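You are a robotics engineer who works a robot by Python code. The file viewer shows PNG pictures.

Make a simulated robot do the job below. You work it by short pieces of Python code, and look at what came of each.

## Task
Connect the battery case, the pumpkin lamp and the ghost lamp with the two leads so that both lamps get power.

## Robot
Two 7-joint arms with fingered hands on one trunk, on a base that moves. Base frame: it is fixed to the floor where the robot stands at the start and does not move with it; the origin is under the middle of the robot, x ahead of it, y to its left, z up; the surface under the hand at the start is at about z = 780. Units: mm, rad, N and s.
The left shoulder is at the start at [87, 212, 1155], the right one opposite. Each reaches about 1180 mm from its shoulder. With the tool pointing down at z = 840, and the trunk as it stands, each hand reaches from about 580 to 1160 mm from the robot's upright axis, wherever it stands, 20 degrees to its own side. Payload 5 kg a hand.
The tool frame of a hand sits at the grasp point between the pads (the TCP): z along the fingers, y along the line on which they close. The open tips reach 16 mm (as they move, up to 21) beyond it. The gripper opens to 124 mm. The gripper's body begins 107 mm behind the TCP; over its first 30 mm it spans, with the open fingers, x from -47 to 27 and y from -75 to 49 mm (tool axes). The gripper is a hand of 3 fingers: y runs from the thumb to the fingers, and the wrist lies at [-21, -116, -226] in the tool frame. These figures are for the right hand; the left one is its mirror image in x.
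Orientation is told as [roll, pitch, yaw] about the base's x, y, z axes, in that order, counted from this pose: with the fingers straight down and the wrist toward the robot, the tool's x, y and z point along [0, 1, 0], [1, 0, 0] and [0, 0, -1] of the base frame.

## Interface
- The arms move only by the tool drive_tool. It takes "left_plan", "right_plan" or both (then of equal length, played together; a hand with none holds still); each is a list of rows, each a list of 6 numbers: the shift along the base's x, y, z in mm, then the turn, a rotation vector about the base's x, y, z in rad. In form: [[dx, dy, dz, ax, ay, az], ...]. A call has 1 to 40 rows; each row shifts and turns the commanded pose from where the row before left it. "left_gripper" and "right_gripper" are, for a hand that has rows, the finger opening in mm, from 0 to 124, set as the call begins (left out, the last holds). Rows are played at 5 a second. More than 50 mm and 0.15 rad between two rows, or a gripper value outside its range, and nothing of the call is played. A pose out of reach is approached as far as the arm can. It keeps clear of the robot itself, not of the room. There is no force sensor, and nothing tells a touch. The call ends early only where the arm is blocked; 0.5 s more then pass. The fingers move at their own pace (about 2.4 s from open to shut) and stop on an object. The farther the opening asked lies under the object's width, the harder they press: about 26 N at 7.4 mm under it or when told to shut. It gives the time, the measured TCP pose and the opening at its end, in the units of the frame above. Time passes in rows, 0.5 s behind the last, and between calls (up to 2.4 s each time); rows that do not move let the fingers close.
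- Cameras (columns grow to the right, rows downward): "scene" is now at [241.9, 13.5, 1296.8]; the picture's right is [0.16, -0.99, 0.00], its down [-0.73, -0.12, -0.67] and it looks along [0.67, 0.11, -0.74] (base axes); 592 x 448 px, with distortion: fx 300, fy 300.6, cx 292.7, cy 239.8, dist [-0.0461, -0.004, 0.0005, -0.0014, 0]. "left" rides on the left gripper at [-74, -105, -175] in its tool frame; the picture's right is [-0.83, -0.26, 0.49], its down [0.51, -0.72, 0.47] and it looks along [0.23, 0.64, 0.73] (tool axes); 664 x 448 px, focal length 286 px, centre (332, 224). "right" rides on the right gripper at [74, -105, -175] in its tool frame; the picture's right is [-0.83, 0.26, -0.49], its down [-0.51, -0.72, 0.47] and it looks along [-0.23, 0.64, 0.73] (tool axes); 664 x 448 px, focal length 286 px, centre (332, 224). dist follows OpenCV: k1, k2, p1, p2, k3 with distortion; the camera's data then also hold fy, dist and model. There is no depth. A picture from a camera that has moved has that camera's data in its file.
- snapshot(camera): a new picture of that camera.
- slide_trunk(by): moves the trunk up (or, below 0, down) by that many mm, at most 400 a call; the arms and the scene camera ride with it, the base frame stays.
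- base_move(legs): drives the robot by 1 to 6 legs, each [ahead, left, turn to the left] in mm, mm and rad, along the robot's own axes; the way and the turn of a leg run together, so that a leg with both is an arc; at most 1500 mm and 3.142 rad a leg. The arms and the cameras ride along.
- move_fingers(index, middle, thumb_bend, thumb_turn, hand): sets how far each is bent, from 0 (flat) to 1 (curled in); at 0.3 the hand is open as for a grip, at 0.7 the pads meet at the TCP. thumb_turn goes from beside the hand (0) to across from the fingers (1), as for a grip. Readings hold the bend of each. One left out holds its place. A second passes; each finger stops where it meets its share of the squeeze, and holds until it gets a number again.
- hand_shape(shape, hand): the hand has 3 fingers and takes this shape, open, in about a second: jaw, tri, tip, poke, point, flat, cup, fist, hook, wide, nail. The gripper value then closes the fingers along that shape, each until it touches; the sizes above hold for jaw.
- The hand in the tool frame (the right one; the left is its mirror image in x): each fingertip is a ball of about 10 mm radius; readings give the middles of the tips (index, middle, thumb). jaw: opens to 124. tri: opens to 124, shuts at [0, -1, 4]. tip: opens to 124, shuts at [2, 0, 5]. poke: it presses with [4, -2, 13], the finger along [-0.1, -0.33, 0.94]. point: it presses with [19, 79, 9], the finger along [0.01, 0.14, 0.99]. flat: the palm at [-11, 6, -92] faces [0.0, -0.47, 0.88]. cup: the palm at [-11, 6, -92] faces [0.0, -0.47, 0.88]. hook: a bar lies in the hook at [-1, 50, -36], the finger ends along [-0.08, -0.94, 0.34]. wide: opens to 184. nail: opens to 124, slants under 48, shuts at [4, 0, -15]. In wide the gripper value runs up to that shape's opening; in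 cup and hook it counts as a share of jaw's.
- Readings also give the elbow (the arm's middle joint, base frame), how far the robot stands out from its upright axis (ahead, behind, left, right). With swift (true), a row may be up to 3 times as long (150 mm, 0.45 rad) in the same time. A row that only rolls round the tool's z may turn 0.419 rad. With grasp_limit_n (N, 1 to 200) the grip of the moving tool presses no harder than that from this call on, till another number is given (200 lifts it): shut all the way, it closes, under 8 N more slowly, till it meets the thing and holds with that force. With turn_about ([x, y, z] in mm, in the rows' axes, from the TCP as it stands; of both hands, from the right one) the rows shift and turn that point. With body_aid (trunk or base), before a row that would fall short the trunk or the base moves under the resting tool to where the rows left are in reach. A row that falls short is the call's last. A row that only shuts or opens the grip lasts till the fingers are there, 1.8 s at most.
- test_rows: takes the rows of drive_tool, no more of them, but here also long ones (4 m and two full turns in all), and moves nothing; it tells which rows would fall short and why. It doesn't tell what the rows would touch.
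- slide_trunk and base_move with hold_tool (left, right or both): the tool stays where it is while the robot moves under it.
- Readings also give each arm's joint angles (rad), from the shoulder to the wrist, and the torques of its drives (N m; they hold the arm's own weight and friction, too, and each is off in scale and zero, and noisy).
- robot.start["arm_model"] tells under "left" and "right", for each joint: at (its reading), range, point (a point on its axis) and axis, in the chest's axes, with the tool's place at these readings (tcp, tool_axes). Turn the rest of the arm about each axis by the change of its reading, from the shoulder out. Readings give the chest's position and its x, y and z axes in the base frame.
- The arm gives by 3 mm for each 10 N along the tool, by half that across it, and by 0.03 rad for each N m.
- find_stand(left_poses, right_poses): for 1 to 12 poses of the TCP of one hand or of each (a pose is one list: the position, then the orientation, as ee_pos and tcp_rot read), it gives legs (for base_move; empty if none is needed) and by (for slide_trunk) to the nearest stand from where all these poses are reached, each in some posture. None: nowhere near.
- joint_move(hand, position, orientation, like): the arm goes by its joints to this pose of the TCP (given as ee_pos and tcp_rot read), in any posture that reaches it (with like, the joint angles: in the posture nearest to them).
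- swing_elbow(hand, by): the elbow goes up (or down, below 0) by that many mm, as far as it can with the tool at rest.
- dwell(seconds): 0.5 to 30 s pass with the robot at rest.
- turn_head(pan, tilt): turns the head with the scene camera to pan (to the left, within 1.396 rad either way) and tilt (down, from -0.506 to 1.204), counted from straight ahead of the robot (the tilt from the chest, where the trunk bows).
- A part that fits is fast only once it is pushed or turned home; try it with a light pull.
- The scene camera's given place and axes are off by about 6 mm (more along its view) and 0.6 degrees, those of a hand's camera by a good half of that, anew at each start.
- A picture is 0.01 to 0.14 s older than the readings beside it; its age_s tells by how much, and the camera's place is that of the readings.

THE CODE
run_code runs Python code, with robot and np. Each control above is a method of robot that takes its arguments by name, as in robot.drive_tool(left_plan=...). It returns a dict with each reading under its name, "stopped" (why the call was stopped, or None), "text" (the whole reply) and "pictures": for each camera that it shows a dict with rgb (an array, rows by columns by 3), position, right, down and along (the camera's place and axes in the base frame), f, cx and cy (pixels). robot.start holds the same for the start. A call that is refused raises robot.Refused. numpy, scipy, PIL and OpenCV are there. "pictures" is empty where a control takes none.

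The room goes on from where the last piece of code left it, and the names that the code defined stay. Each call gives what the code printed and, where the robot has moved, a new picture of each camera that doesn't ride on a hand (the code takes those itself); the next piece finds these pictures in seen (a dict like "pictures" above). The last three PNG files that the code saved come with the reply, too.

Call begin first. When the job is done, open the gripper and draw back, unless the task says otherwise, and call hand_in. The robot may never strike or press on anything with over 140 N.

Request:
begin()

```text
The code runs in /workdir/runs/start0.
clock: 0.0
left_ee_pos: [824.8, 17.5, 1024.5]
left_tcp_rot: [0.001, 0.001, 0.0]
left_finger_gap: 123.6
left_shape: jaw
left_bend: [0.3, 0.3, 0.3, 0.97]
left_fingertips: [[-9.1, 71.2, 3.9], [16.0, 71.6, 5.4], [0.3, -72.2, 2.0]]
left_joint angles: [1.489, -0.052, -0.319, 1.726, 0.042, -2.002, 0.339]
left_joint torques: [49.55, -8.03, 3.19, 13.36, -0.12, 1.45, 0.67]
left_elbow: [485.2, 177.7, 891.3]
right_ee_pos: [705.4, -278.0, 1025.1]
right_tcp_rot: [0.0, 0.0, -0.001]
right_finger_gap: 123.9
right_shape: jaw
right_bend: [0.3, 0.3, 0.3, 0.97]
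right_fingertips: [[8.2, 70.8, 4.5], [-15.9, 71.9, 4.7], [-0.5, -73.0, 1.5]]
right_joint angles: [1.621, 0.997, -0.698, 2.105, -2.129, 1.656, -2.323]
right_joint torques: [31.69, 8.78, 18.06, 6.13, -0.92, -1.09, -0.13]
right_elbow: [341.7, -602.8, 1041.2]
trunk travel left (down, up): [-348.0, 216.0]
robot x, y, heading: [2.2, 1.2, -0.001]
stands out: [921.0, 285.0, 281.0, 697.0]
chest position: [69.8, 0.1, 1166.8]
chest axes: [[0.8418, 0.0, -0.5399], [0.0, 1.0, 0.0], [0.5399, 0.0, 0.8418]]
head pan, tilt: [0.162, 0.831]
at 0 s; pictures: scene
```

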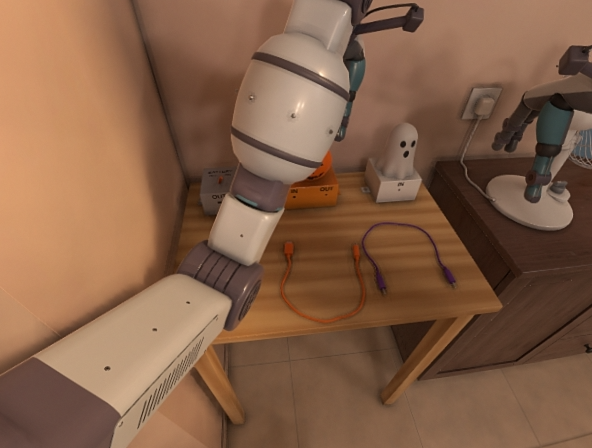

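```python
from PIL import Image
import json
print(robot.start.keys())
for c in ['scene','left','right']:
    r=robot.snapshot(camera=c)
    p=r['pictures'][c]
    print(c,{k:v for k,v in p.items() if k!='rgb'})
    Image.fromarray(p['rgb']).resize((p['rgb'].shape[1]*2,p['rgb'].shape[0]*2),Image.LANCZOS).save(f'{c}.png')
print(robot.start['arm_model'])
print(r['text'])
```

```text
dict_keys(['stopped', 'text', 'clock', 'left_ee_pos', 'left_tcp_rot', 'left_finger_gap', 'left_shape', 'left_bend', 'left_fingertips', 'left_joint angles', 'left_joint torques', 'left_elbow', 'right_ee_pos', 'right_tcp_rot', 'right_finger_gap', 'right_shape', 'right_bend', 'right_fingertips', 'right_joint angles', 'right_joint torques', 'right_elbow', 'trunk travel left (down, up)', 'robot x, y, heading', 'stands out', 'chest position', 'chest axes', 'head pan, tilt', 'pictures', 'arm_model'])
scene {'position': array([ 241.9,   13.5, 1296.8]), 'right': array([ 0.162 , -0.9868,  0.    ]), 'down': array([-0.7282, -0.1196, -0.6749]), 'along': array([ 0.666 ,  0.1093, -0.7379]), 'f': 300.0, 'cx': 292.7, 'cy': 239.8, 'fy': 300.6, 'dist': array([-0.0461, -0.004 ,  0.0005, -0.0014,  0.    ]), 'model': 'radial', 'age_s': 0.041}
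left {'position': array([ 719.6,  -56.7, 1198.3]), 'right': array([-0.2625, -0.8301, -0.4919]), 'down': array([-0.7213,  0.5075, -0.4713]), 'along': array([ 0.6409,  0.2312, -0.732 ]), 'f': 286.4, 'cx': 332.0, 'cy': 224.0, 'age_s': 0.055}
right {'position': array([ 599.9, -205.1, 1200.9]), 'right': array([ 0.2618, -0.8302,  0.4923]), 'down': array([-0.7222, -0.5069, -0.4706]), 'along': array([ 0.6401, -0.2323, -0.7323]), 'f': 286.4, 'cx': 332.0, 'cy': 224.0, 'age_s': 0.041}
{'left': {'at': [1.48946, -0.05166, -0.31974, 1.72561, 0.04154, -2.00172, 0.33912], 'range': [[-1.15192, 2.96706], [-0.40143, 2.56563], [-2.56563, 2.56563], [0.03491, 2.51327], [-2.86234, 2.86234], [-2.00713, 2.00713], [-3.00197, 3.00197]], 'point': [[20.0, 127.9, 0.0], [20.0, 211.7, 0.0], [162.8, 204.3, -11.6], [498.4, 175.8, -4.8], [520.8, 129.5, 131.6], [492.8, 38.7, 416.5], [544.4, 38.7, 397.4]], 'axis': [[0.0, -1.0, 0.0], [0.0813, 0.0, 0.9967], [-0.9954, 0.0516, 0.0811], [-0.0744, -0.948, -0.3094], [0.0932, 0.3023, -0.9487], [-0.1155, -0.9431, -0.3118], [-0.9375, -0.0002, 0.348]], 'slides': [False, False, False, False, False, False, False], 'tcp': [712.0, 17.4, 289.0], 'tool_axes': [[-0.0002, 1.0, 0.0], [0.8421, 0.0002, 0.5393], [0.5393, 0.0001, -0.8421]]}, 'right': {'at': [1.62106, 0.99746, -0.69813, 2.10399, -2.12965, 1.65684, -2.32373], 'range': [[-1.15192, 2.96706], [-0.40143, 2.56563], [-2.56563, 2.56563], [0.03491, 2.51327], [-2.86234, 2.86234], [-2.00713, 2.00713], [-3.00197, 3.00197]], 'point': [[20.0, -128.0, 0.0], [20.0, -211.7, 0.0], [97.8, -332.3, 3.9], [297.2, -601.1, 41.5], [345.1, -517.9, 151.2], [391.9, -299.6, 352.0], [443.5, -299.6, 332.9]], 'axis': [[0.0, -1.0, 0.0], [0.0502, 0.0, -0.9987], [0.5418, -0.8401, 0.0273], [-0.675, -0.4156, 0.6096], [0.1559, 0.7273, 0.6684], [-0.2536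, 0.6835, -0.6845], [0.9377, 0.0, -0.3473]], 'slides': [False, False, False, False, False, False, False], 'tcp': [611.1, -278.2, 224.6], 'tool_axes': [[-0.0001, 1.0, -0.0003], [0.8417, 0.0003, 0.5399], [0.5399, -0.0002, -0.8417]]}}
taken
at 0 s; pictures: scene.png, left.png, right.png
```

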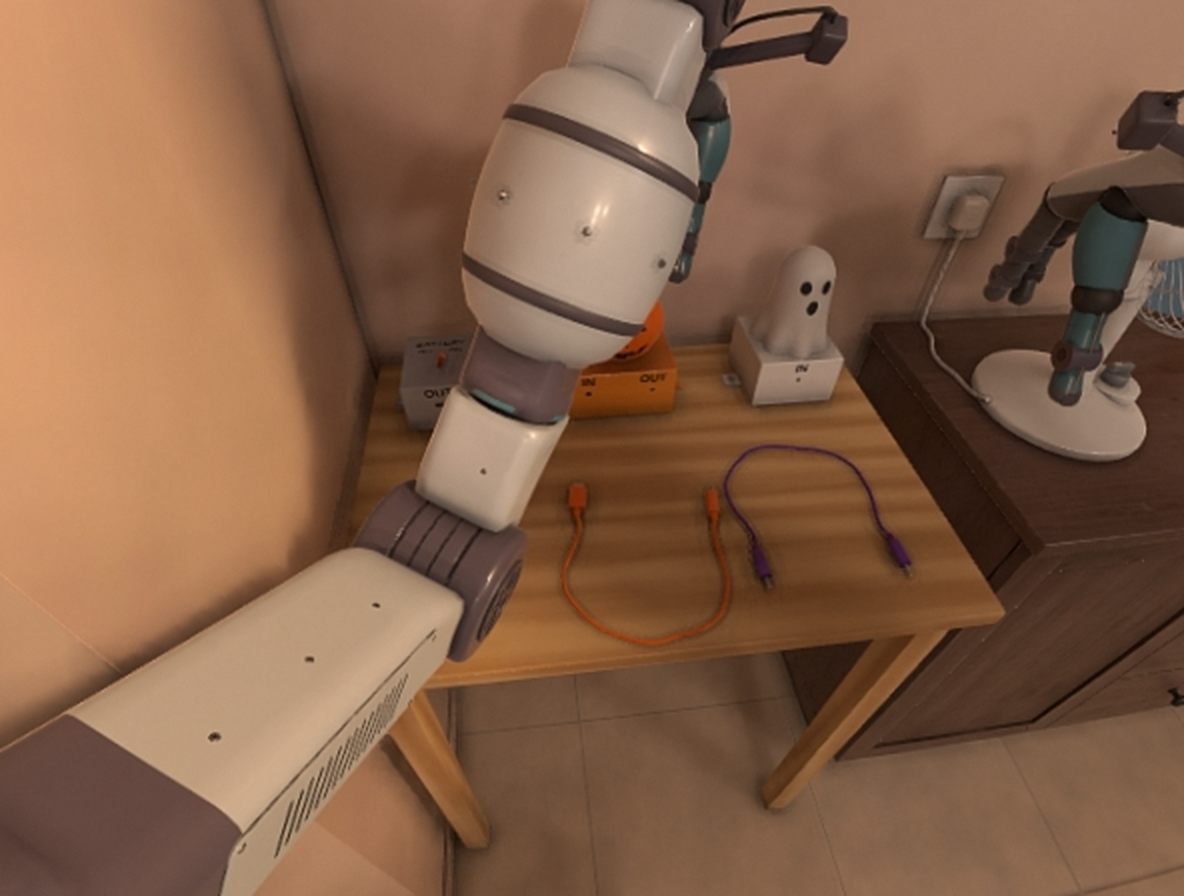

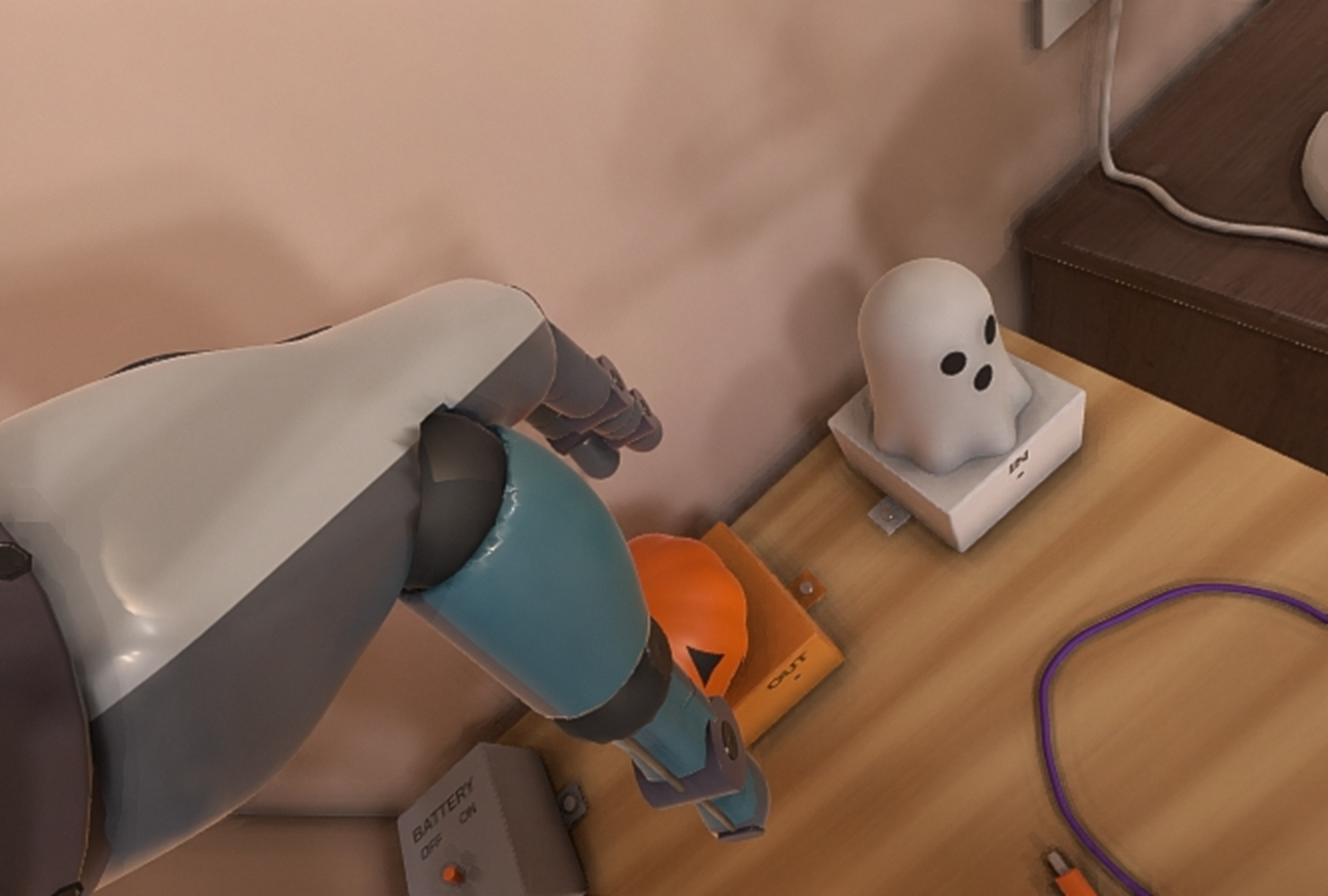

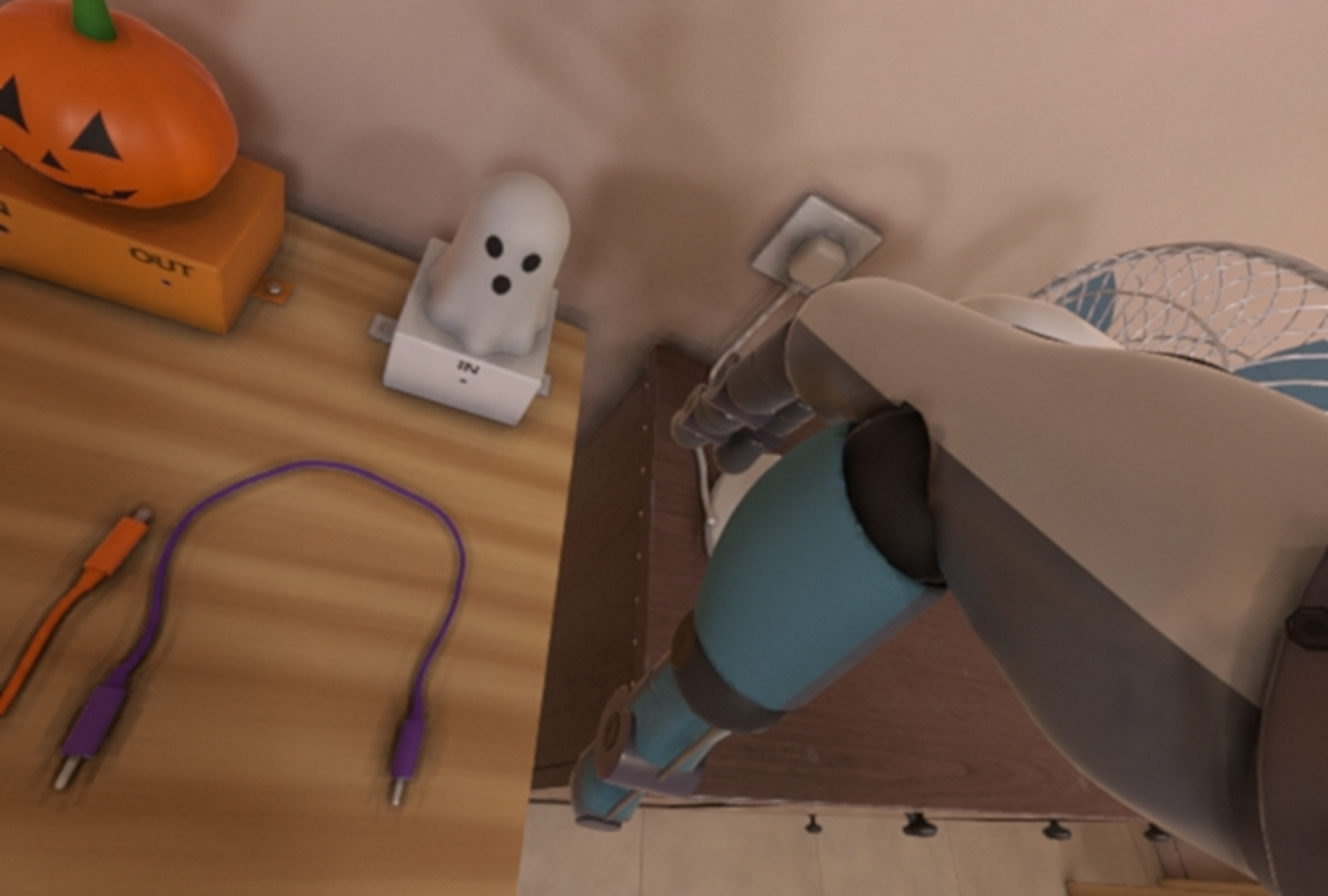

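```python
import cv2, pickle
from scipy.spatial.transform import Rotation as Rot
np.set_printoptions(precision=3,suppress=True,linewidth=150)
R0=np.array([[0,1,0],[1,0,0],[0,0,-1.]]).T
def rpy2R(r): return Rot.from_euler('xyz',r).as_matrix()@R0
def R2rpy(R): return Rot.from_matrix(R@R0.T).as_euler('xyz')
def camR(p): return np.array([p['right'],p['down'],p['along']]).T
def Kd(p):
    K=np.array([[p['f'],0,p['cx']],[0,p.get('fy',p['f']),p['cy']],[0,0,1.]])
    return K,np.array(p.get('dist',np.zeros(5)),float)
def ray(p,uv):
    K,d=Kd(p)
    n=cv2.undistortPoints(np.array([[uv]],float),K,d)[0,0]
    v=camR(p)@np.array([n[0],n[1],1.]); return v/np.linalg.norm(v)
def onz(p,uv,z):
    v=ray(p,uv); o=np.array(p['position']); return o+v*(z-o[2])/v[2]
def onplane(p,uv,p0,n):
    v=ray(p,uv); o=np.array(p['position']); return o+v*np.dot(np.array(p0)-o,n)/np.dot(v,n)
def proj(p,X):
    K,d=Kd(p); X=np.atleast_2d(np.array(X,float))
    Xc=(X-np.array(p['position']))@camR(p)
    uv,_=cv2.projectPoints(Xc,np.zeros(3),np.zeros(3),K,d)
    return uv[:,0,:].squeeze()
def tri(obs):
    A=np.zeros((3,3));b=np.zeros(3)
    for p,uv in obs:
        v=ray(p,uv);M=np.eye(3)-np.outer(v,v);A+=M;b+=M@np.array(p['position'])
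    X=np.linalg.solve(A,b)
    return X,[np.round(proj(p,X)-np.array(uv),1) for p,uv in obs]
PICS={}
S=robot.start
def snap(c,name=None,save=True,k=2):
    global S
    r=robot.snapshot(camera=c); p=r['pictures'][c]
    p['S']={k_:v for k_,v in r.items() if k_ not in('pictures','text')}
    if name: PICS[name]=p
    if save: Image.fromarray(p['rgb']).resize((p['rgb'].shape[1]*k,p['rgb'].shape[0]*k),Image.LANCZOS).save(f'{name or c}.png')
    return p
def crop(p,x0,y0,x1,y1,k=None,name='crop',marks=None,grid=True,gamma=1.0):
    from PIL import ImageDraw
    if k is None: k=max(1,int(min(1200/(x1-x0),900/(y1-y0))))
    a=p['rgb']
    if gamma!=1: a=(255*(a/255.)**gamma).astype(np.uint8)
    im=Image.fromarray(a).crop((x0,y0,x1,y1)).resize(((x1-x0)*k,(y1-y0)*k),Image.BICUBIC)
    d=ImageDraw.Draw(im)
    if grid:
        st=10 if (x1-x0)<=200 else 20 if (x1-x0)<=400 else 50
        for x in range((x0//st+1)*st,x1,st):
            X=(x-x0+.5)*k; d.line([X,0,X,8],fill=(0,255,255)); d.text((X+2,8),str(x),fill=(0,255,255))
        for y in range((y0//st+1)*st,y1,st):
            Y=(y-y0+.5)*k; d.line([0,Y,8,Y],fill=(0,255,255)); d.text((10,Y-5),str(y),fill=(0,255,255))
    if marks is not None:
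        for m in np.atleast_2d(marks):
            X=(m[0]-x0+.5)*k;Y=(m[1]-y0+.5)*k
            d.line([X-5,Y,X+5,Y],fill=(0,255,0));d.line([X,Y-5,X,Y+5],fill=(0,255,0))
    if name: im.save(name+'.png')
    return im
s0=snap('scene','s0',False);l0=snap('left','l0',False);r0=snap('right','r0',False)
print(s0['S'].keys())
for n,uv in dict(oA=(288,248),oB=(356,251),pA=(381,283),pB=(450,277),tabFR=(502,308),tabBR=(420,173),tabBL=(190,183),tabF=(215,340),ghFL=(377,202),ghFR=(416,200),puFR=(337,205),batFL=(205,215)).items():
    print(n,onz(s0,uv,780))
print('ghost IN',tri([(s0,(399,190)),(l0,(510,237.5)),(r0,(231.5,190.5))]))
print('pump OUT',tri([(s0,(326,194.5)),(l0,(398.5,338.5)),(r0,(83,141.5))]))
print('ghost FL',tri([(s0,(377,202)),(l0,(480,276)),(r0,(192,193))]))
print('wall',onz(s0,(130,0),1100), onz(s0,(228,420),0),onz(s0,(80,360),0))
```

```text
dict_keys(['stopped', 'taken'])
oA [681.683  96.52  780.   ]
oB [697.747 -56.937 780.   ]
pA [ 618.492 -110.381  780.   ]
pB [ 657.108 -257.719  780.   ]
tabFR [ 595.43  -349.402  780.   ]
tabBR [1035.371 -240.639  780.   ]
tabBL [876.792 413.59  780.   ]
tabF [445.139 188.385 780.   ]
ghFL [ 878.565 -108.858  780.   ]
ghFR [ 904.942 -213.731  780.   ]
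puFR [848.722  -4.446 780.   ]
batFL [756.299 323.123 780.   ]
ghost IN (array([ 876.47 , -151.906,  827.206]), [array([-1. ,  0.1]), array([ 2.3, -2.5]), array([-1.2,  0.3])])
pump OUT (array([824.334,  27.008, 829.747]), [array([-0.3,  0.1]), array([ 1.3, -1.4]), array([-1.8, -0.7])])
ghost FL (array([ 861.601, -102.071,  792.624]), [array([-1.5,  0.2]), array([ 3.7, -2.1]), array([-1.1, -0.8])])
wall [1614.057  906.96  1100.   ] [451.283 298.284   0.   ] [ 556.954 1010.838    0.   ]
at 0 s; pictures: none, as the robot has not moved
```

```python
r=robot.turn_head(pan=1.0,tilt=0.6); p=snap('scene','lookL')
r=robot.turn_head(pan=-0.8,tilt=0.6); p=snap('scene','lookR')
r=robot.turn_head(pan=0.162,tilt=0.831)
print(r['text'])
```

```text
clock: 5.4
left_ee_pos: [824.8, 17.5, 1024.6]
left_tcp_rot: [0.001, 0.001, 0.0]
left_finger_gap: 123.6
left_shape: jaw
left_bend: [0.3, 0.3, 0.3, 0.97]
left_fingertips: [[-9.1, 71.2, 3.9], [16.0, 71.6, 5.4], [0.3, -72.2, 2.0]]
left_joint angles: [1.489, -0.052, -0.319, 1.726, 0.042, -2.002, 0.339]
left_joint torques: [48.33, -6.44, 2.56, 14.53, -0.35, 1.6, 0.7]
left_elbow: [485.2, 177.7, 891.3]
right_ee_pos: [705.3, -278.0, 1025.1]
right_tcp_rot: [0.0, 0.0, -0.001]
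right_finger_gap: 124.0
right_shape: jaw
right_bend: [0.3, 0.3, 0.3, 0.97]
right_fingertips: [[8.2, 70.8, 4.5], [-15.9, 71.9, 4.7], [-0.5, -73.0, 1.5]]
right_joint angles: [1.621, 0.997, -0.698, 2.103, -2.129, 1.656, -2.323]
right_joint torques: [30.89, 8.84, 16.61, 5.7, -1.0, -1.09, -0.1]
right_elbow: [341.7, -602.8, 1041.2]
trunk travel left (down, up): [-348.0, 216.0]
robot x, y, heading: [2.2, 1.2, -0.001]
stands out: [921.0, 285.0, 281.0, 697.0]
chest position: [69.8, 0.1, 1166.8]
chest axes: [[0.8418, 0.0, -0.5399], [0.0, 1.0, 0.0], [0.5399, 0.0, 0.8418]]
head pan, tilt: [0.161, 0.829]
at 5 s; pictures: scene, lookL.png, lookR.png
```

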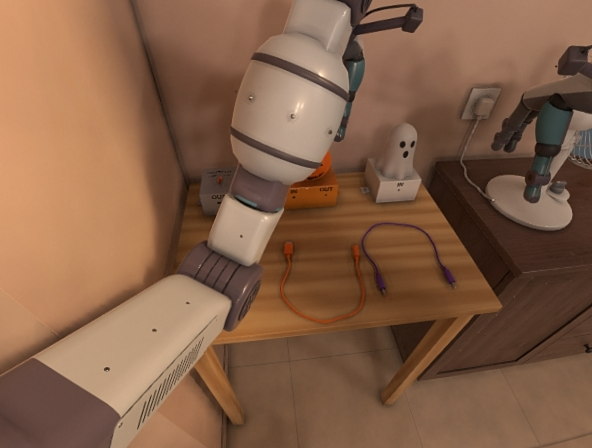

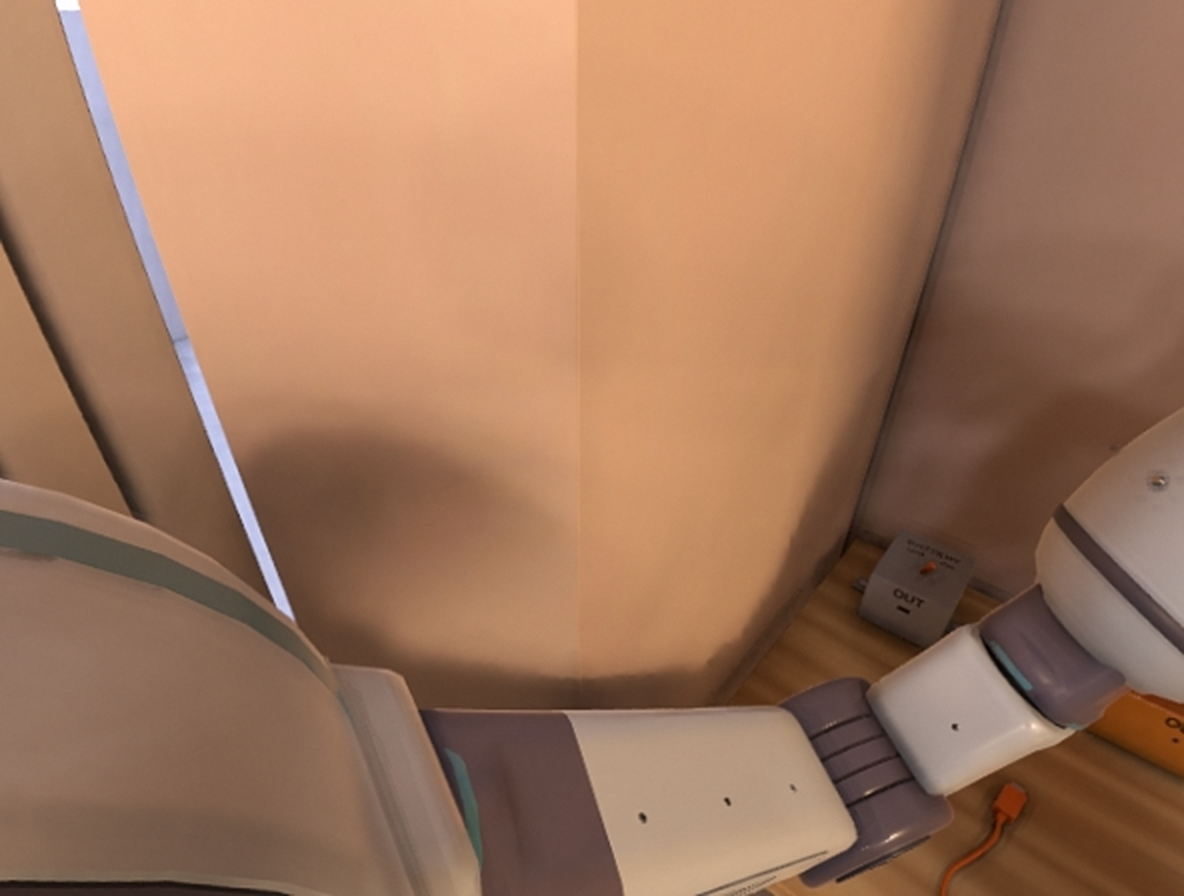

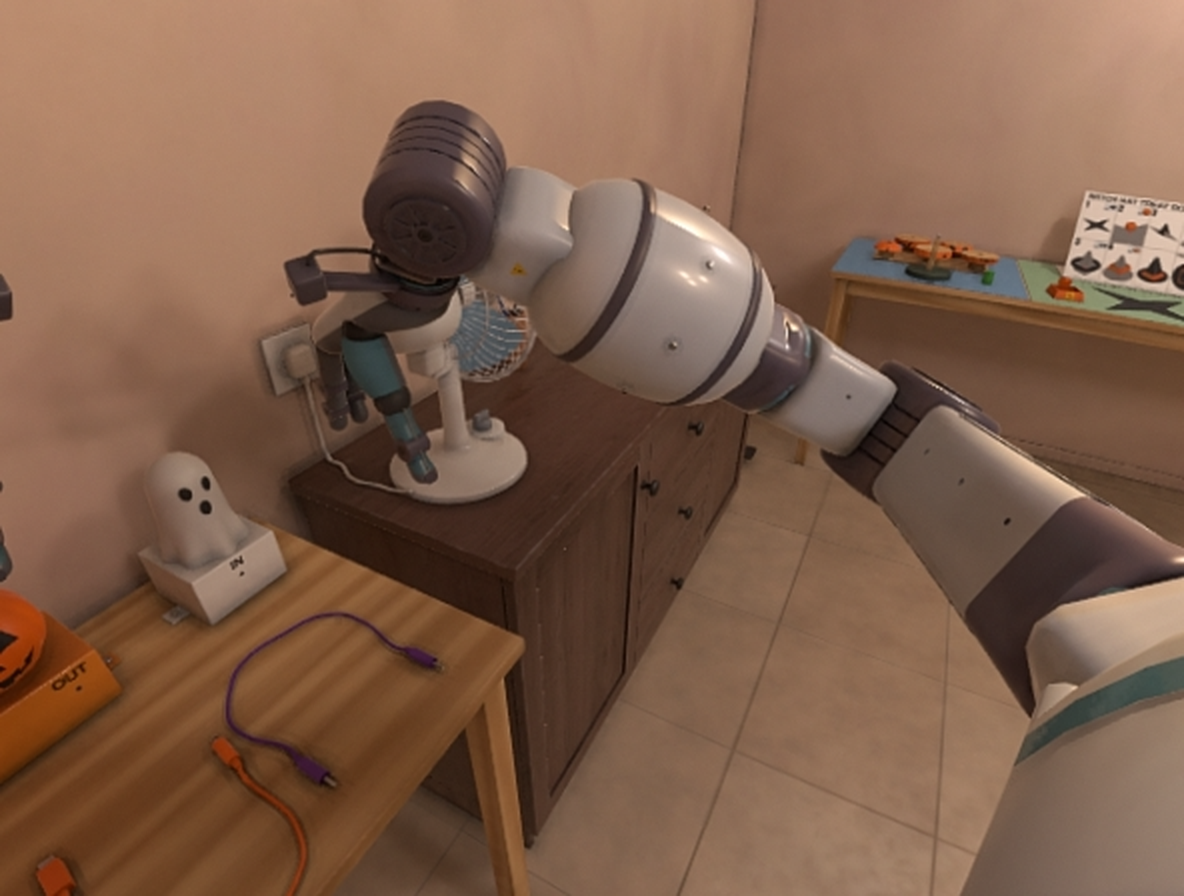

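```python
r=robot.turn_head(pan=1.35,tilt=1.1); pL=snap('scene','lookL2')
r=robot.turn_head(pan=1.0,tilt=0.6); pL1=snap('scene','lookL1',False)
r=robot.turn_head(pan=0.162,tilt=0.831)
S=r
def line2(p,uv):
    v=ray(p,uv); return p['position'][:2],v[:2]/np.linalg.norm(v[:2])
for p,uv in [(s0,(0,287)),(s0,(60,335)),(s0,(190,445)),(pL1,(288.5,50)),(pL1,(289.5,340)),(pL1,(40,0)),(pL1,(147,310)),(pL1,(500,0)),(pL1,(427,265)),(s0,(132,0)),(s0,(186,180))]:
    o,v=line2(p,uv); print(uv,o,v,np.degrees(np.arctan2(v[1],v[0])))
for uv in [(190,185),(170,270),(420,173),(502,306),(215,338)]: print(onz(s0,uv,790))
for uv in [(425,272),(362,350)]: print(onz(pL1,uv,790))
```

```text
(0, 287) [241.9  13.5] [0.325 0.946] 71.01607977480421
(60, 335) [241.9  13.5] [0.326 0.945] 70.95011025638883
(190, 445) [241.9  13.5] [0.254 0.967] 75.2795918513412
(288.5, 50) [210.3  78.4] [0.532 0.847] 57.88306129659372
(289.5, 340) [210.3  78.4] [0.527 0.85 ] 58.17314837180629
(40, 0) [210.3  78.4] [-0.035  0.999] 92.02660720323139
(147, 310) [210.3  78.4] [-0.045  0.999] 92.60612715858531
(500, 0) [210.3  78.4] [0.886 0.464] 27.614978788808102
(427, 265) [210.3  78.4] [0.891 0.454] 26.993771492506312
(132, 0) [241.9  13.5] [0.841 0.542] 32.80392260426774
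(186, 180) [241.9  13.5] [0.84  0.542] 32.83273038682858
[855.873 402.254 790.   ]
[572.388 330.022 790.   ]
[1020.018 -235.721  790.   ]
[ 593.243 -343.699  790.   ]
[444.762 186.22  790.   ]
[846.243 401.601 790.   ]
[531.455 315.871 790.   ]
at 10 s; pictures: scene, lookL2.png
```

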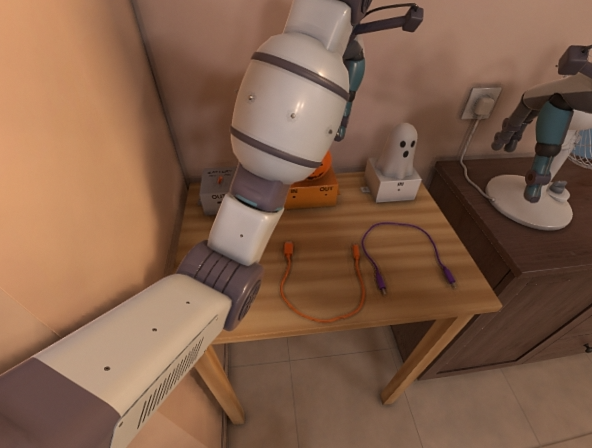

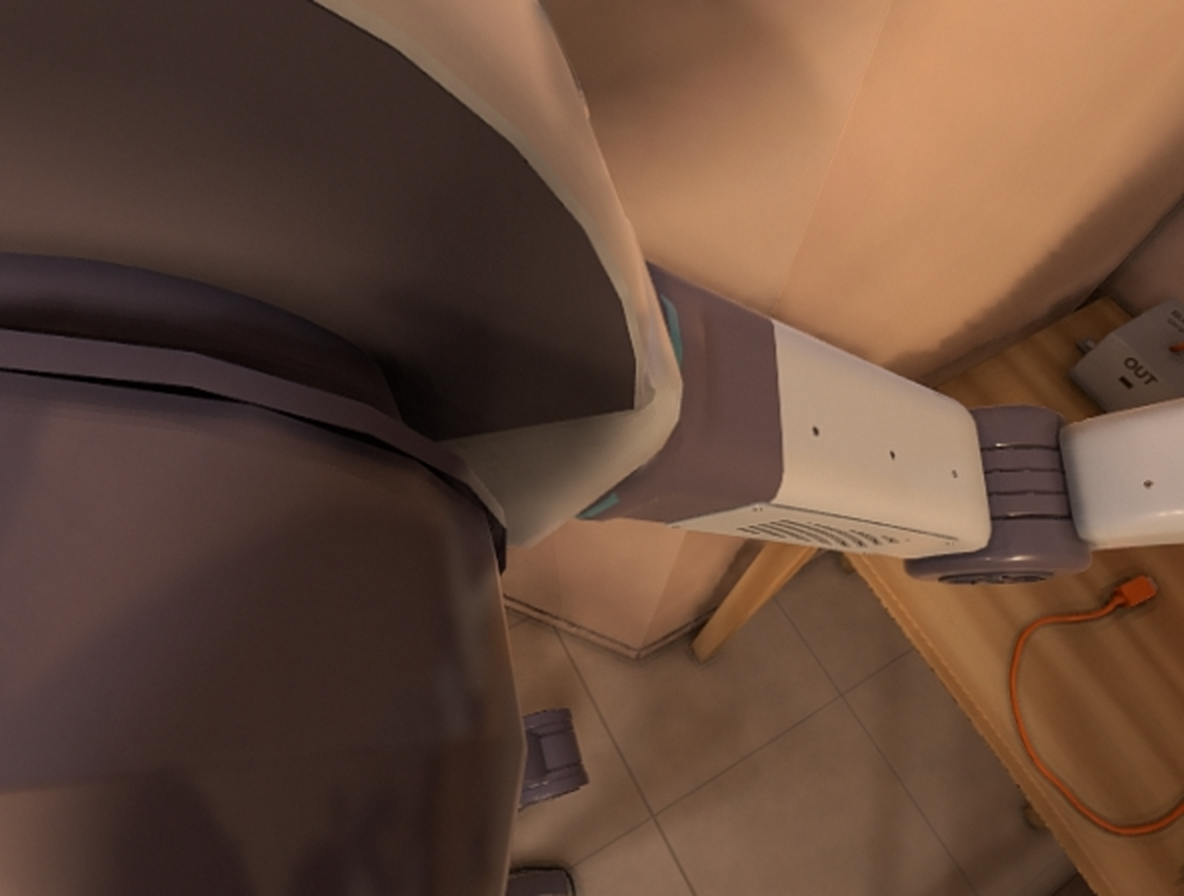

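```python
for uv in [(319,328),(253,298),(350,310),(351,330)]: print(onz(pL,uv,0))
AM=robot.start['arm_model']
def chest(S):
    return np.array(S['chest position']),np.array(S['chest axes']).T
def fk(hand,q,S_=None):
    m=AM[hand]; R=np.eye(3);t=np.zeros(3);pts=[];axs=[]
    for i in range(7):
        p=np.array(m['point'][i]);a=np.array(m['axis'][i])
        pts.append(R@p+t);axs.append(R@a)
        Ri=Rot.from_rotvec(a/np.linalg.norm(a)*(q[i]-m['at'][i])).as_matrix()
        t=t+R@(p-Ri@p);R=R@Ri
    tcp=R@np.array(m['tcp'])+t; Rt=R@np.array(m['tool_axes']).T
    c,C=chest(S_ or S)
    return C@tcp+c,C@Rt,np.array(pts)@C.T+c,np.array(axs)@C.T
for h in ['left','right']:
    a=fk(h,S[h+'_joint angles']);print(a[0],a[2])
print(robot.test_rows(left_plan=[[-150,0,50,0,0,0]])['text'])
print(robot.test_rows(left_plan=[[-250,0,50,0,0,0]])['text'])
print(robot.test_rows(right_plan=[[0,200,0,0,0,1.83]])['text'])
```

```text
[333.594 272.922   0.   ]
[ 85.797 459.729   0.   ]
[482.594 316.428   0.   ]
[461.663 235.215   0.   ]
[ 825.      17.449 1025.552] [[  86.636  128.    1156.002]
 [  86.636  211.8   1156.002]
 [ 200.54   204.351 1069.089]
 [ 486.637  175.763  893.502]
 [ 579.153  129.562  996.259]
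 [ 709.442   38.999 1251.269]
 [ 742.543   38.947 1207.314]]
[ 705.256 -277.226 1026.06 ] [[  86.636 -127.9   1156.002]
 [  86.636 -211.6   1156.002]
 [ 154.279 -332.164 1117.249]
 [ 342.536 -600.874 1041.176]
 [ 441.95  -517.552 1107.711]
 [ 589.418 -299.075 1251.557]
 [ 622.568 -298.973 1207.639]]
every row is in reach
left fingertips at the last pose, as now bent (base frame): [[746.0, 8.0, 1071.0], [746.0, 33.0, 1070.0], [603.0, 17.0, 1073.0]]
every row is in reach
left fingertips at the last pose, as now bent (base frame): [[646.0, 8.0, 1071.0], [646.0, 33.0, 1070.0], [503.0, 17.0, 1073.0]]
right hand would fall short: row 1 (row 1: joint 7 at its end (1 is at the shoulder); short by 111.0 mm and 1.012 rad; another posture of the arm reaches the last pose; with body_aid the robot looks for a place from which the rows are in reach)
right fingertips at the last pose, as now bent (base frame): [[679.0, -12.0, 1021.0], [702.0, -5.0, 1020.0], [724.0, -148.0, 1023.0]]
at 10 s; pictures: scene
```

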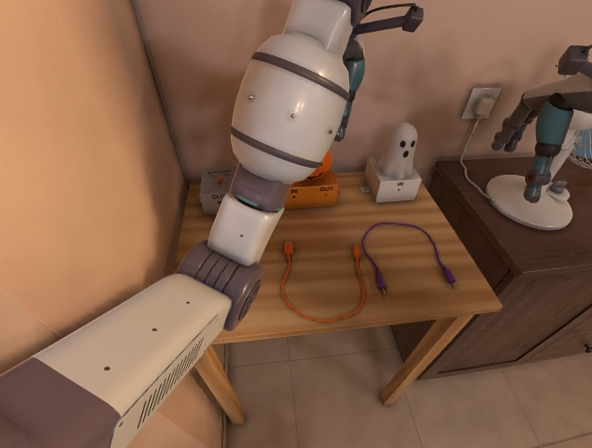

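```python
def upd(r):
    global S
    S={k:v for k,v in r.items() if k not in('pictures',)}
    if r.get('stopped'): print('STOPPED',r['stopped'])
    return r
def pose(h): return np.array(S[h+'_ee_pos']),rpy2R(S[h+'_tcp_rot'])
def grip(h,g,n=1,**kw):
    r=robot.drive_tool(**{h+'_plan':[[0]*6]*n,h+'_gripper':g},**kw); return upd(r)
ims=[]
for sh in ['jaw','tip','nail']:
    upd(robot.hand_shape(shape=sh,hand='right'))
    r=grip('right',10,4)
    print(sh,S['right_fingertips'],S['right_finger_gap'],S['right_bend'],list(r['pictures'].keys()))
    p=snap('right','sh_'+sh,False)
    P,R=pose('right')
    pts=[P+R@np.array([x,0,8]) for x in range(-40,41,10)]
    im=crop(p,200,150,500,400,k=3,name='sh_'+sh,marks=proj(p,pts))
```

```text
jaw [[8.7, 14.2, 4.5], [-14.9, 14.8, 4.8], [0.0, -15.5, 2.9]] 10.5 [0.67, 0.67, 0.66, 1.0] []
tip [[3.5, 14.5, 4.8], [-13.1, -3.6, -56.4], [0.0, -14.9, 4.4]] 8.5 [0.65, 0.93, 0.68, 1.0] []
nail [[6.1, 14.8, -15.4], [-13.4, -3.4, -57.0], [3.4, -15.7, -16.1]] 10.3 [0.74, 0.93, 0.5, 1.0] []
at 22 s; pictures: scene, sh_jaw.png, sh_tip.png, sh_nail.png
```

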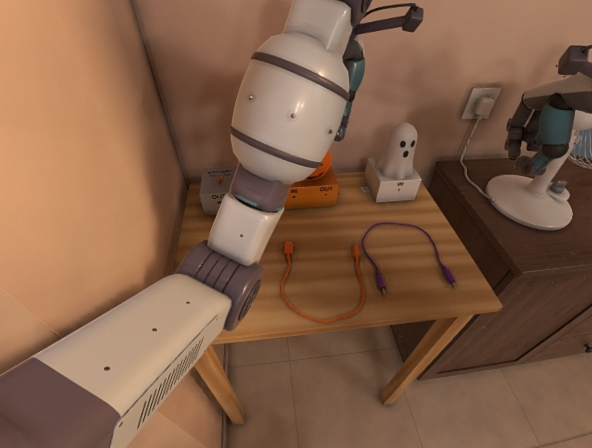

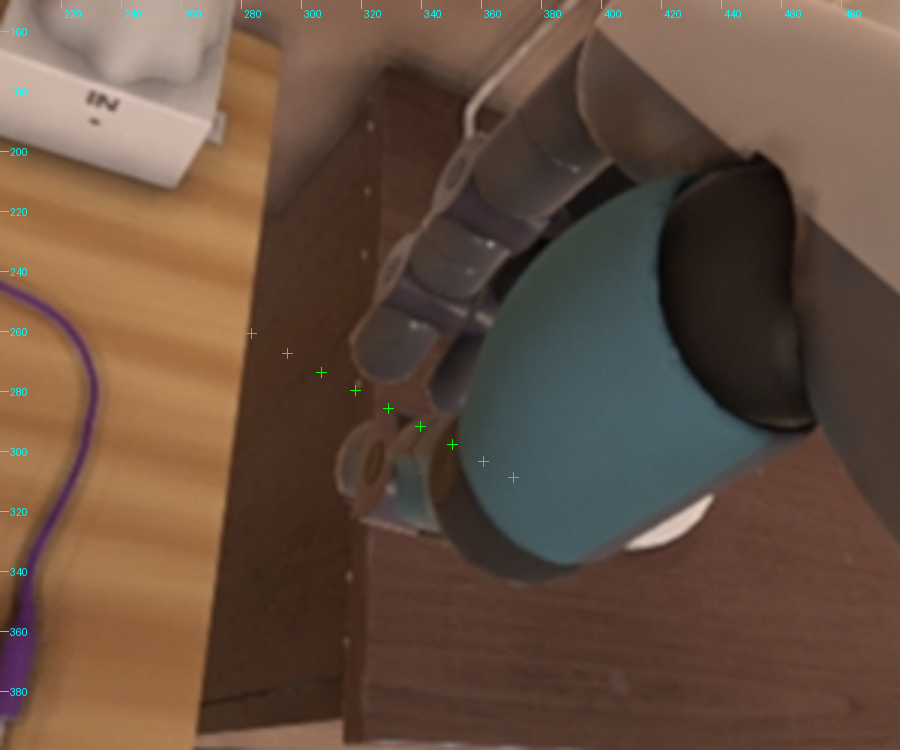

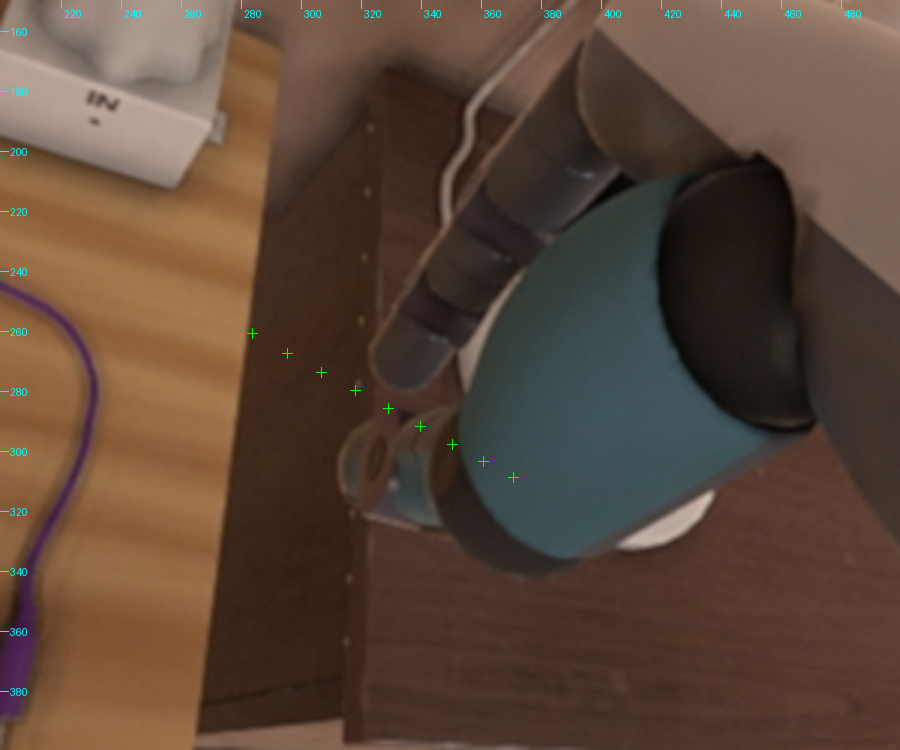

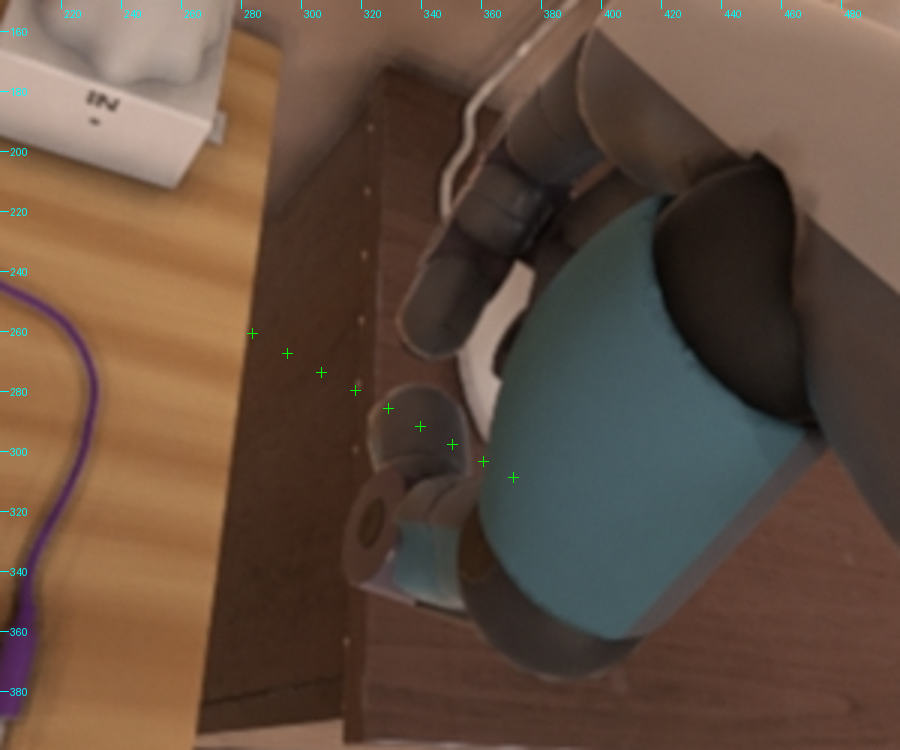

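```python
pR=PICS['lookR']
th=np.radians(15.4)
U=np.array([np.cos(th),np.sin(th),0]);V=np.array([-np.sin(th),np.cos(th),0]);Z=np.array([0,0,1.])
T=np.array([U,V,Z]).T
def tb(X): return np.array(X)@T
def bt(x): return np.array(x)@T.T
X,e=tri([(s0,(435,162)),(pR,(145,241)),(r0,(328,172)),(l0,(508,117))]);print('dresser back-left corner',X,tb(X),e)
zd=X[2]
for uv in [(230,232),(257,288),(322,218)]: print(tb(onz(pR,uv,zd)))
X,e=tri([(s0,(484,106)),(pR,(149,180)),(r0,(408,131))]);print('plug in wall',tb(X),e)
X,e=tri([(s0,(421,173)),(r0,(293,164))]);print('table BR corner',tb(X),e)
for uv in [(243,160),(243,191),(267,165),(213,160)]:
    print('fan',[tb(onplane(pR,uv,bt([u,0,0]),U)) for u in (650,720,800)])
for nm,uv in dict(gh_top=(404,123)).items(): print(nm,tb(onplane(s0,uv,bt([850,0,0]),U)))
crop(pL1,420,250,500,330,name='crop')
```

```text
dresser back-left corner [1075.444 -284.767  795.594] [ 961.209 -560.133  795.594] [array([-0.4,  0.6]), array([-1.5,  1.3]), array([-0.1,  0.1]), array([ 3.1, -4.3])]
[ 763.226 -734.414  795.594]
[ 541.588 -563.001  795.594]
[ 541.183 -957.415  795.594]
plug in wall [ 925.295 -612.072  985.297] [array([ 0.3, -0.5]), array([-0.1,  0.7]), array([ 0.5, -0. ])]
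table BR corner [ 898.032 -474.974  821.949] [array([-2.2, -4.4]), array([0.2, 7.5])]
fan [array([ 650.   , -692.463, 1064.627]), array([ 720.   , -780.677, 1025.426]), array([ 800.   , -881.493,  980.624])]
fan [array([ 650.   , -680.637,  986.413]), array([ 720.   , -767.015,  935.072]), array([ 800.   , -865.734,  876.397])]
fan [array([ 650.   , -796.755, 1017.793]), array([ 720.   , -901.156,  971.322]), array([  800.   , -1020.471,   918.214])]
fan [array([ 650.   , -590.027, 1096.665]), array([ 720.   , -662.343, 1062.436]), array([ 800.   , -744.989, 1023.318])]
gh_top [ 850.    -369.158  982.902]
at 22 s; pictures: crop.png
```

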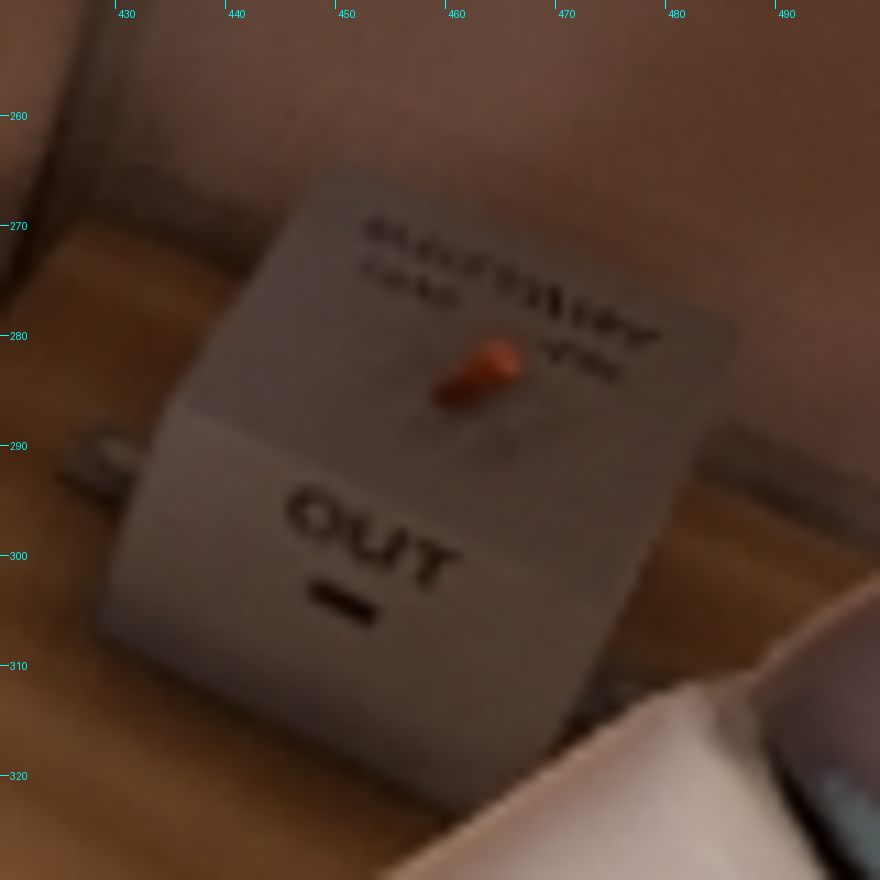

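```python
def brief():
    for h in ['left','right']:
        P,R=pose(h); print(h,'tb',tb(P),'rpy',np.array(S[h+'_tcp_rot']),'gap',S[h+'_finger_gap'],'elbow tb',tb(S[h+'_elbow']),'q',S[h+'_joint angles'])
    print('base',S['robot x, y, heading'],'chest',S['chest position'],S['chest axes'][0],'trunk',S['trunk travel left (down, up)'],'t',S['clock'])
upd(robot.slide_trunk(by=80)); brief()
upd(robot.base_move(legs=[[-24,-214,0],[0,0,0.269]])); brief()
upd(robot.turn_head(pan=0.0,tilt=0.85))
p=snap('left','l1');p=snap('right','r1')
```

```text
left tb [ 801.106 -201.68  1103.   ] rpy [-0.001  0.005  0.   ] gap 123.6 elbow tb [495.697  20.708 973.8  ] q [1.403, -0.108, -0.26, 1.682, -0.031, -1.979, 0.269]
right tb [ 606.651 -455.764 1102.9  ] rpy [-0.001  0.006  0.002] gap 10.3 elbow tb [ 160.269 -671.366 1143.8  ] q [1.621, 1.018, -0.808, 2.068, -2.103, 1.604, -2.311]
base [2.2, 1.2, -0.001] chest [57.1, 0.6, 1242.5] [0.8852, 0.0001, -0.4652] trunk [-428.0, 136.0] t 23.8
left tb [ 744.669 -183.645 1106.3  ] rpy [0.    0.003 0.266] gap 123.6 elbow tb [392.763 -49.477 972.8  ] q [1.405, -0.108, -0.262, 1.682, -0.031, -1.979, 0.269]
right tb [ 626.665 -480.258 1105.   ] rpy [0.    0.001 0.269] gap 10.3 elbow tb [ 251.551 -804.278 1140.3  ] q [1.621, 1.018, -0.808, 2.066, -2.103, 1.606, -2.313]
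base [-24.1, -213.8, 0.269] chest [29.0, -200.8, 1243.1] [0.8541, 0.2351, -0.464] trunk [-428.0, 136.0] t 27.4
at 28 s; pictures: scene, l1.png, r1.png
```

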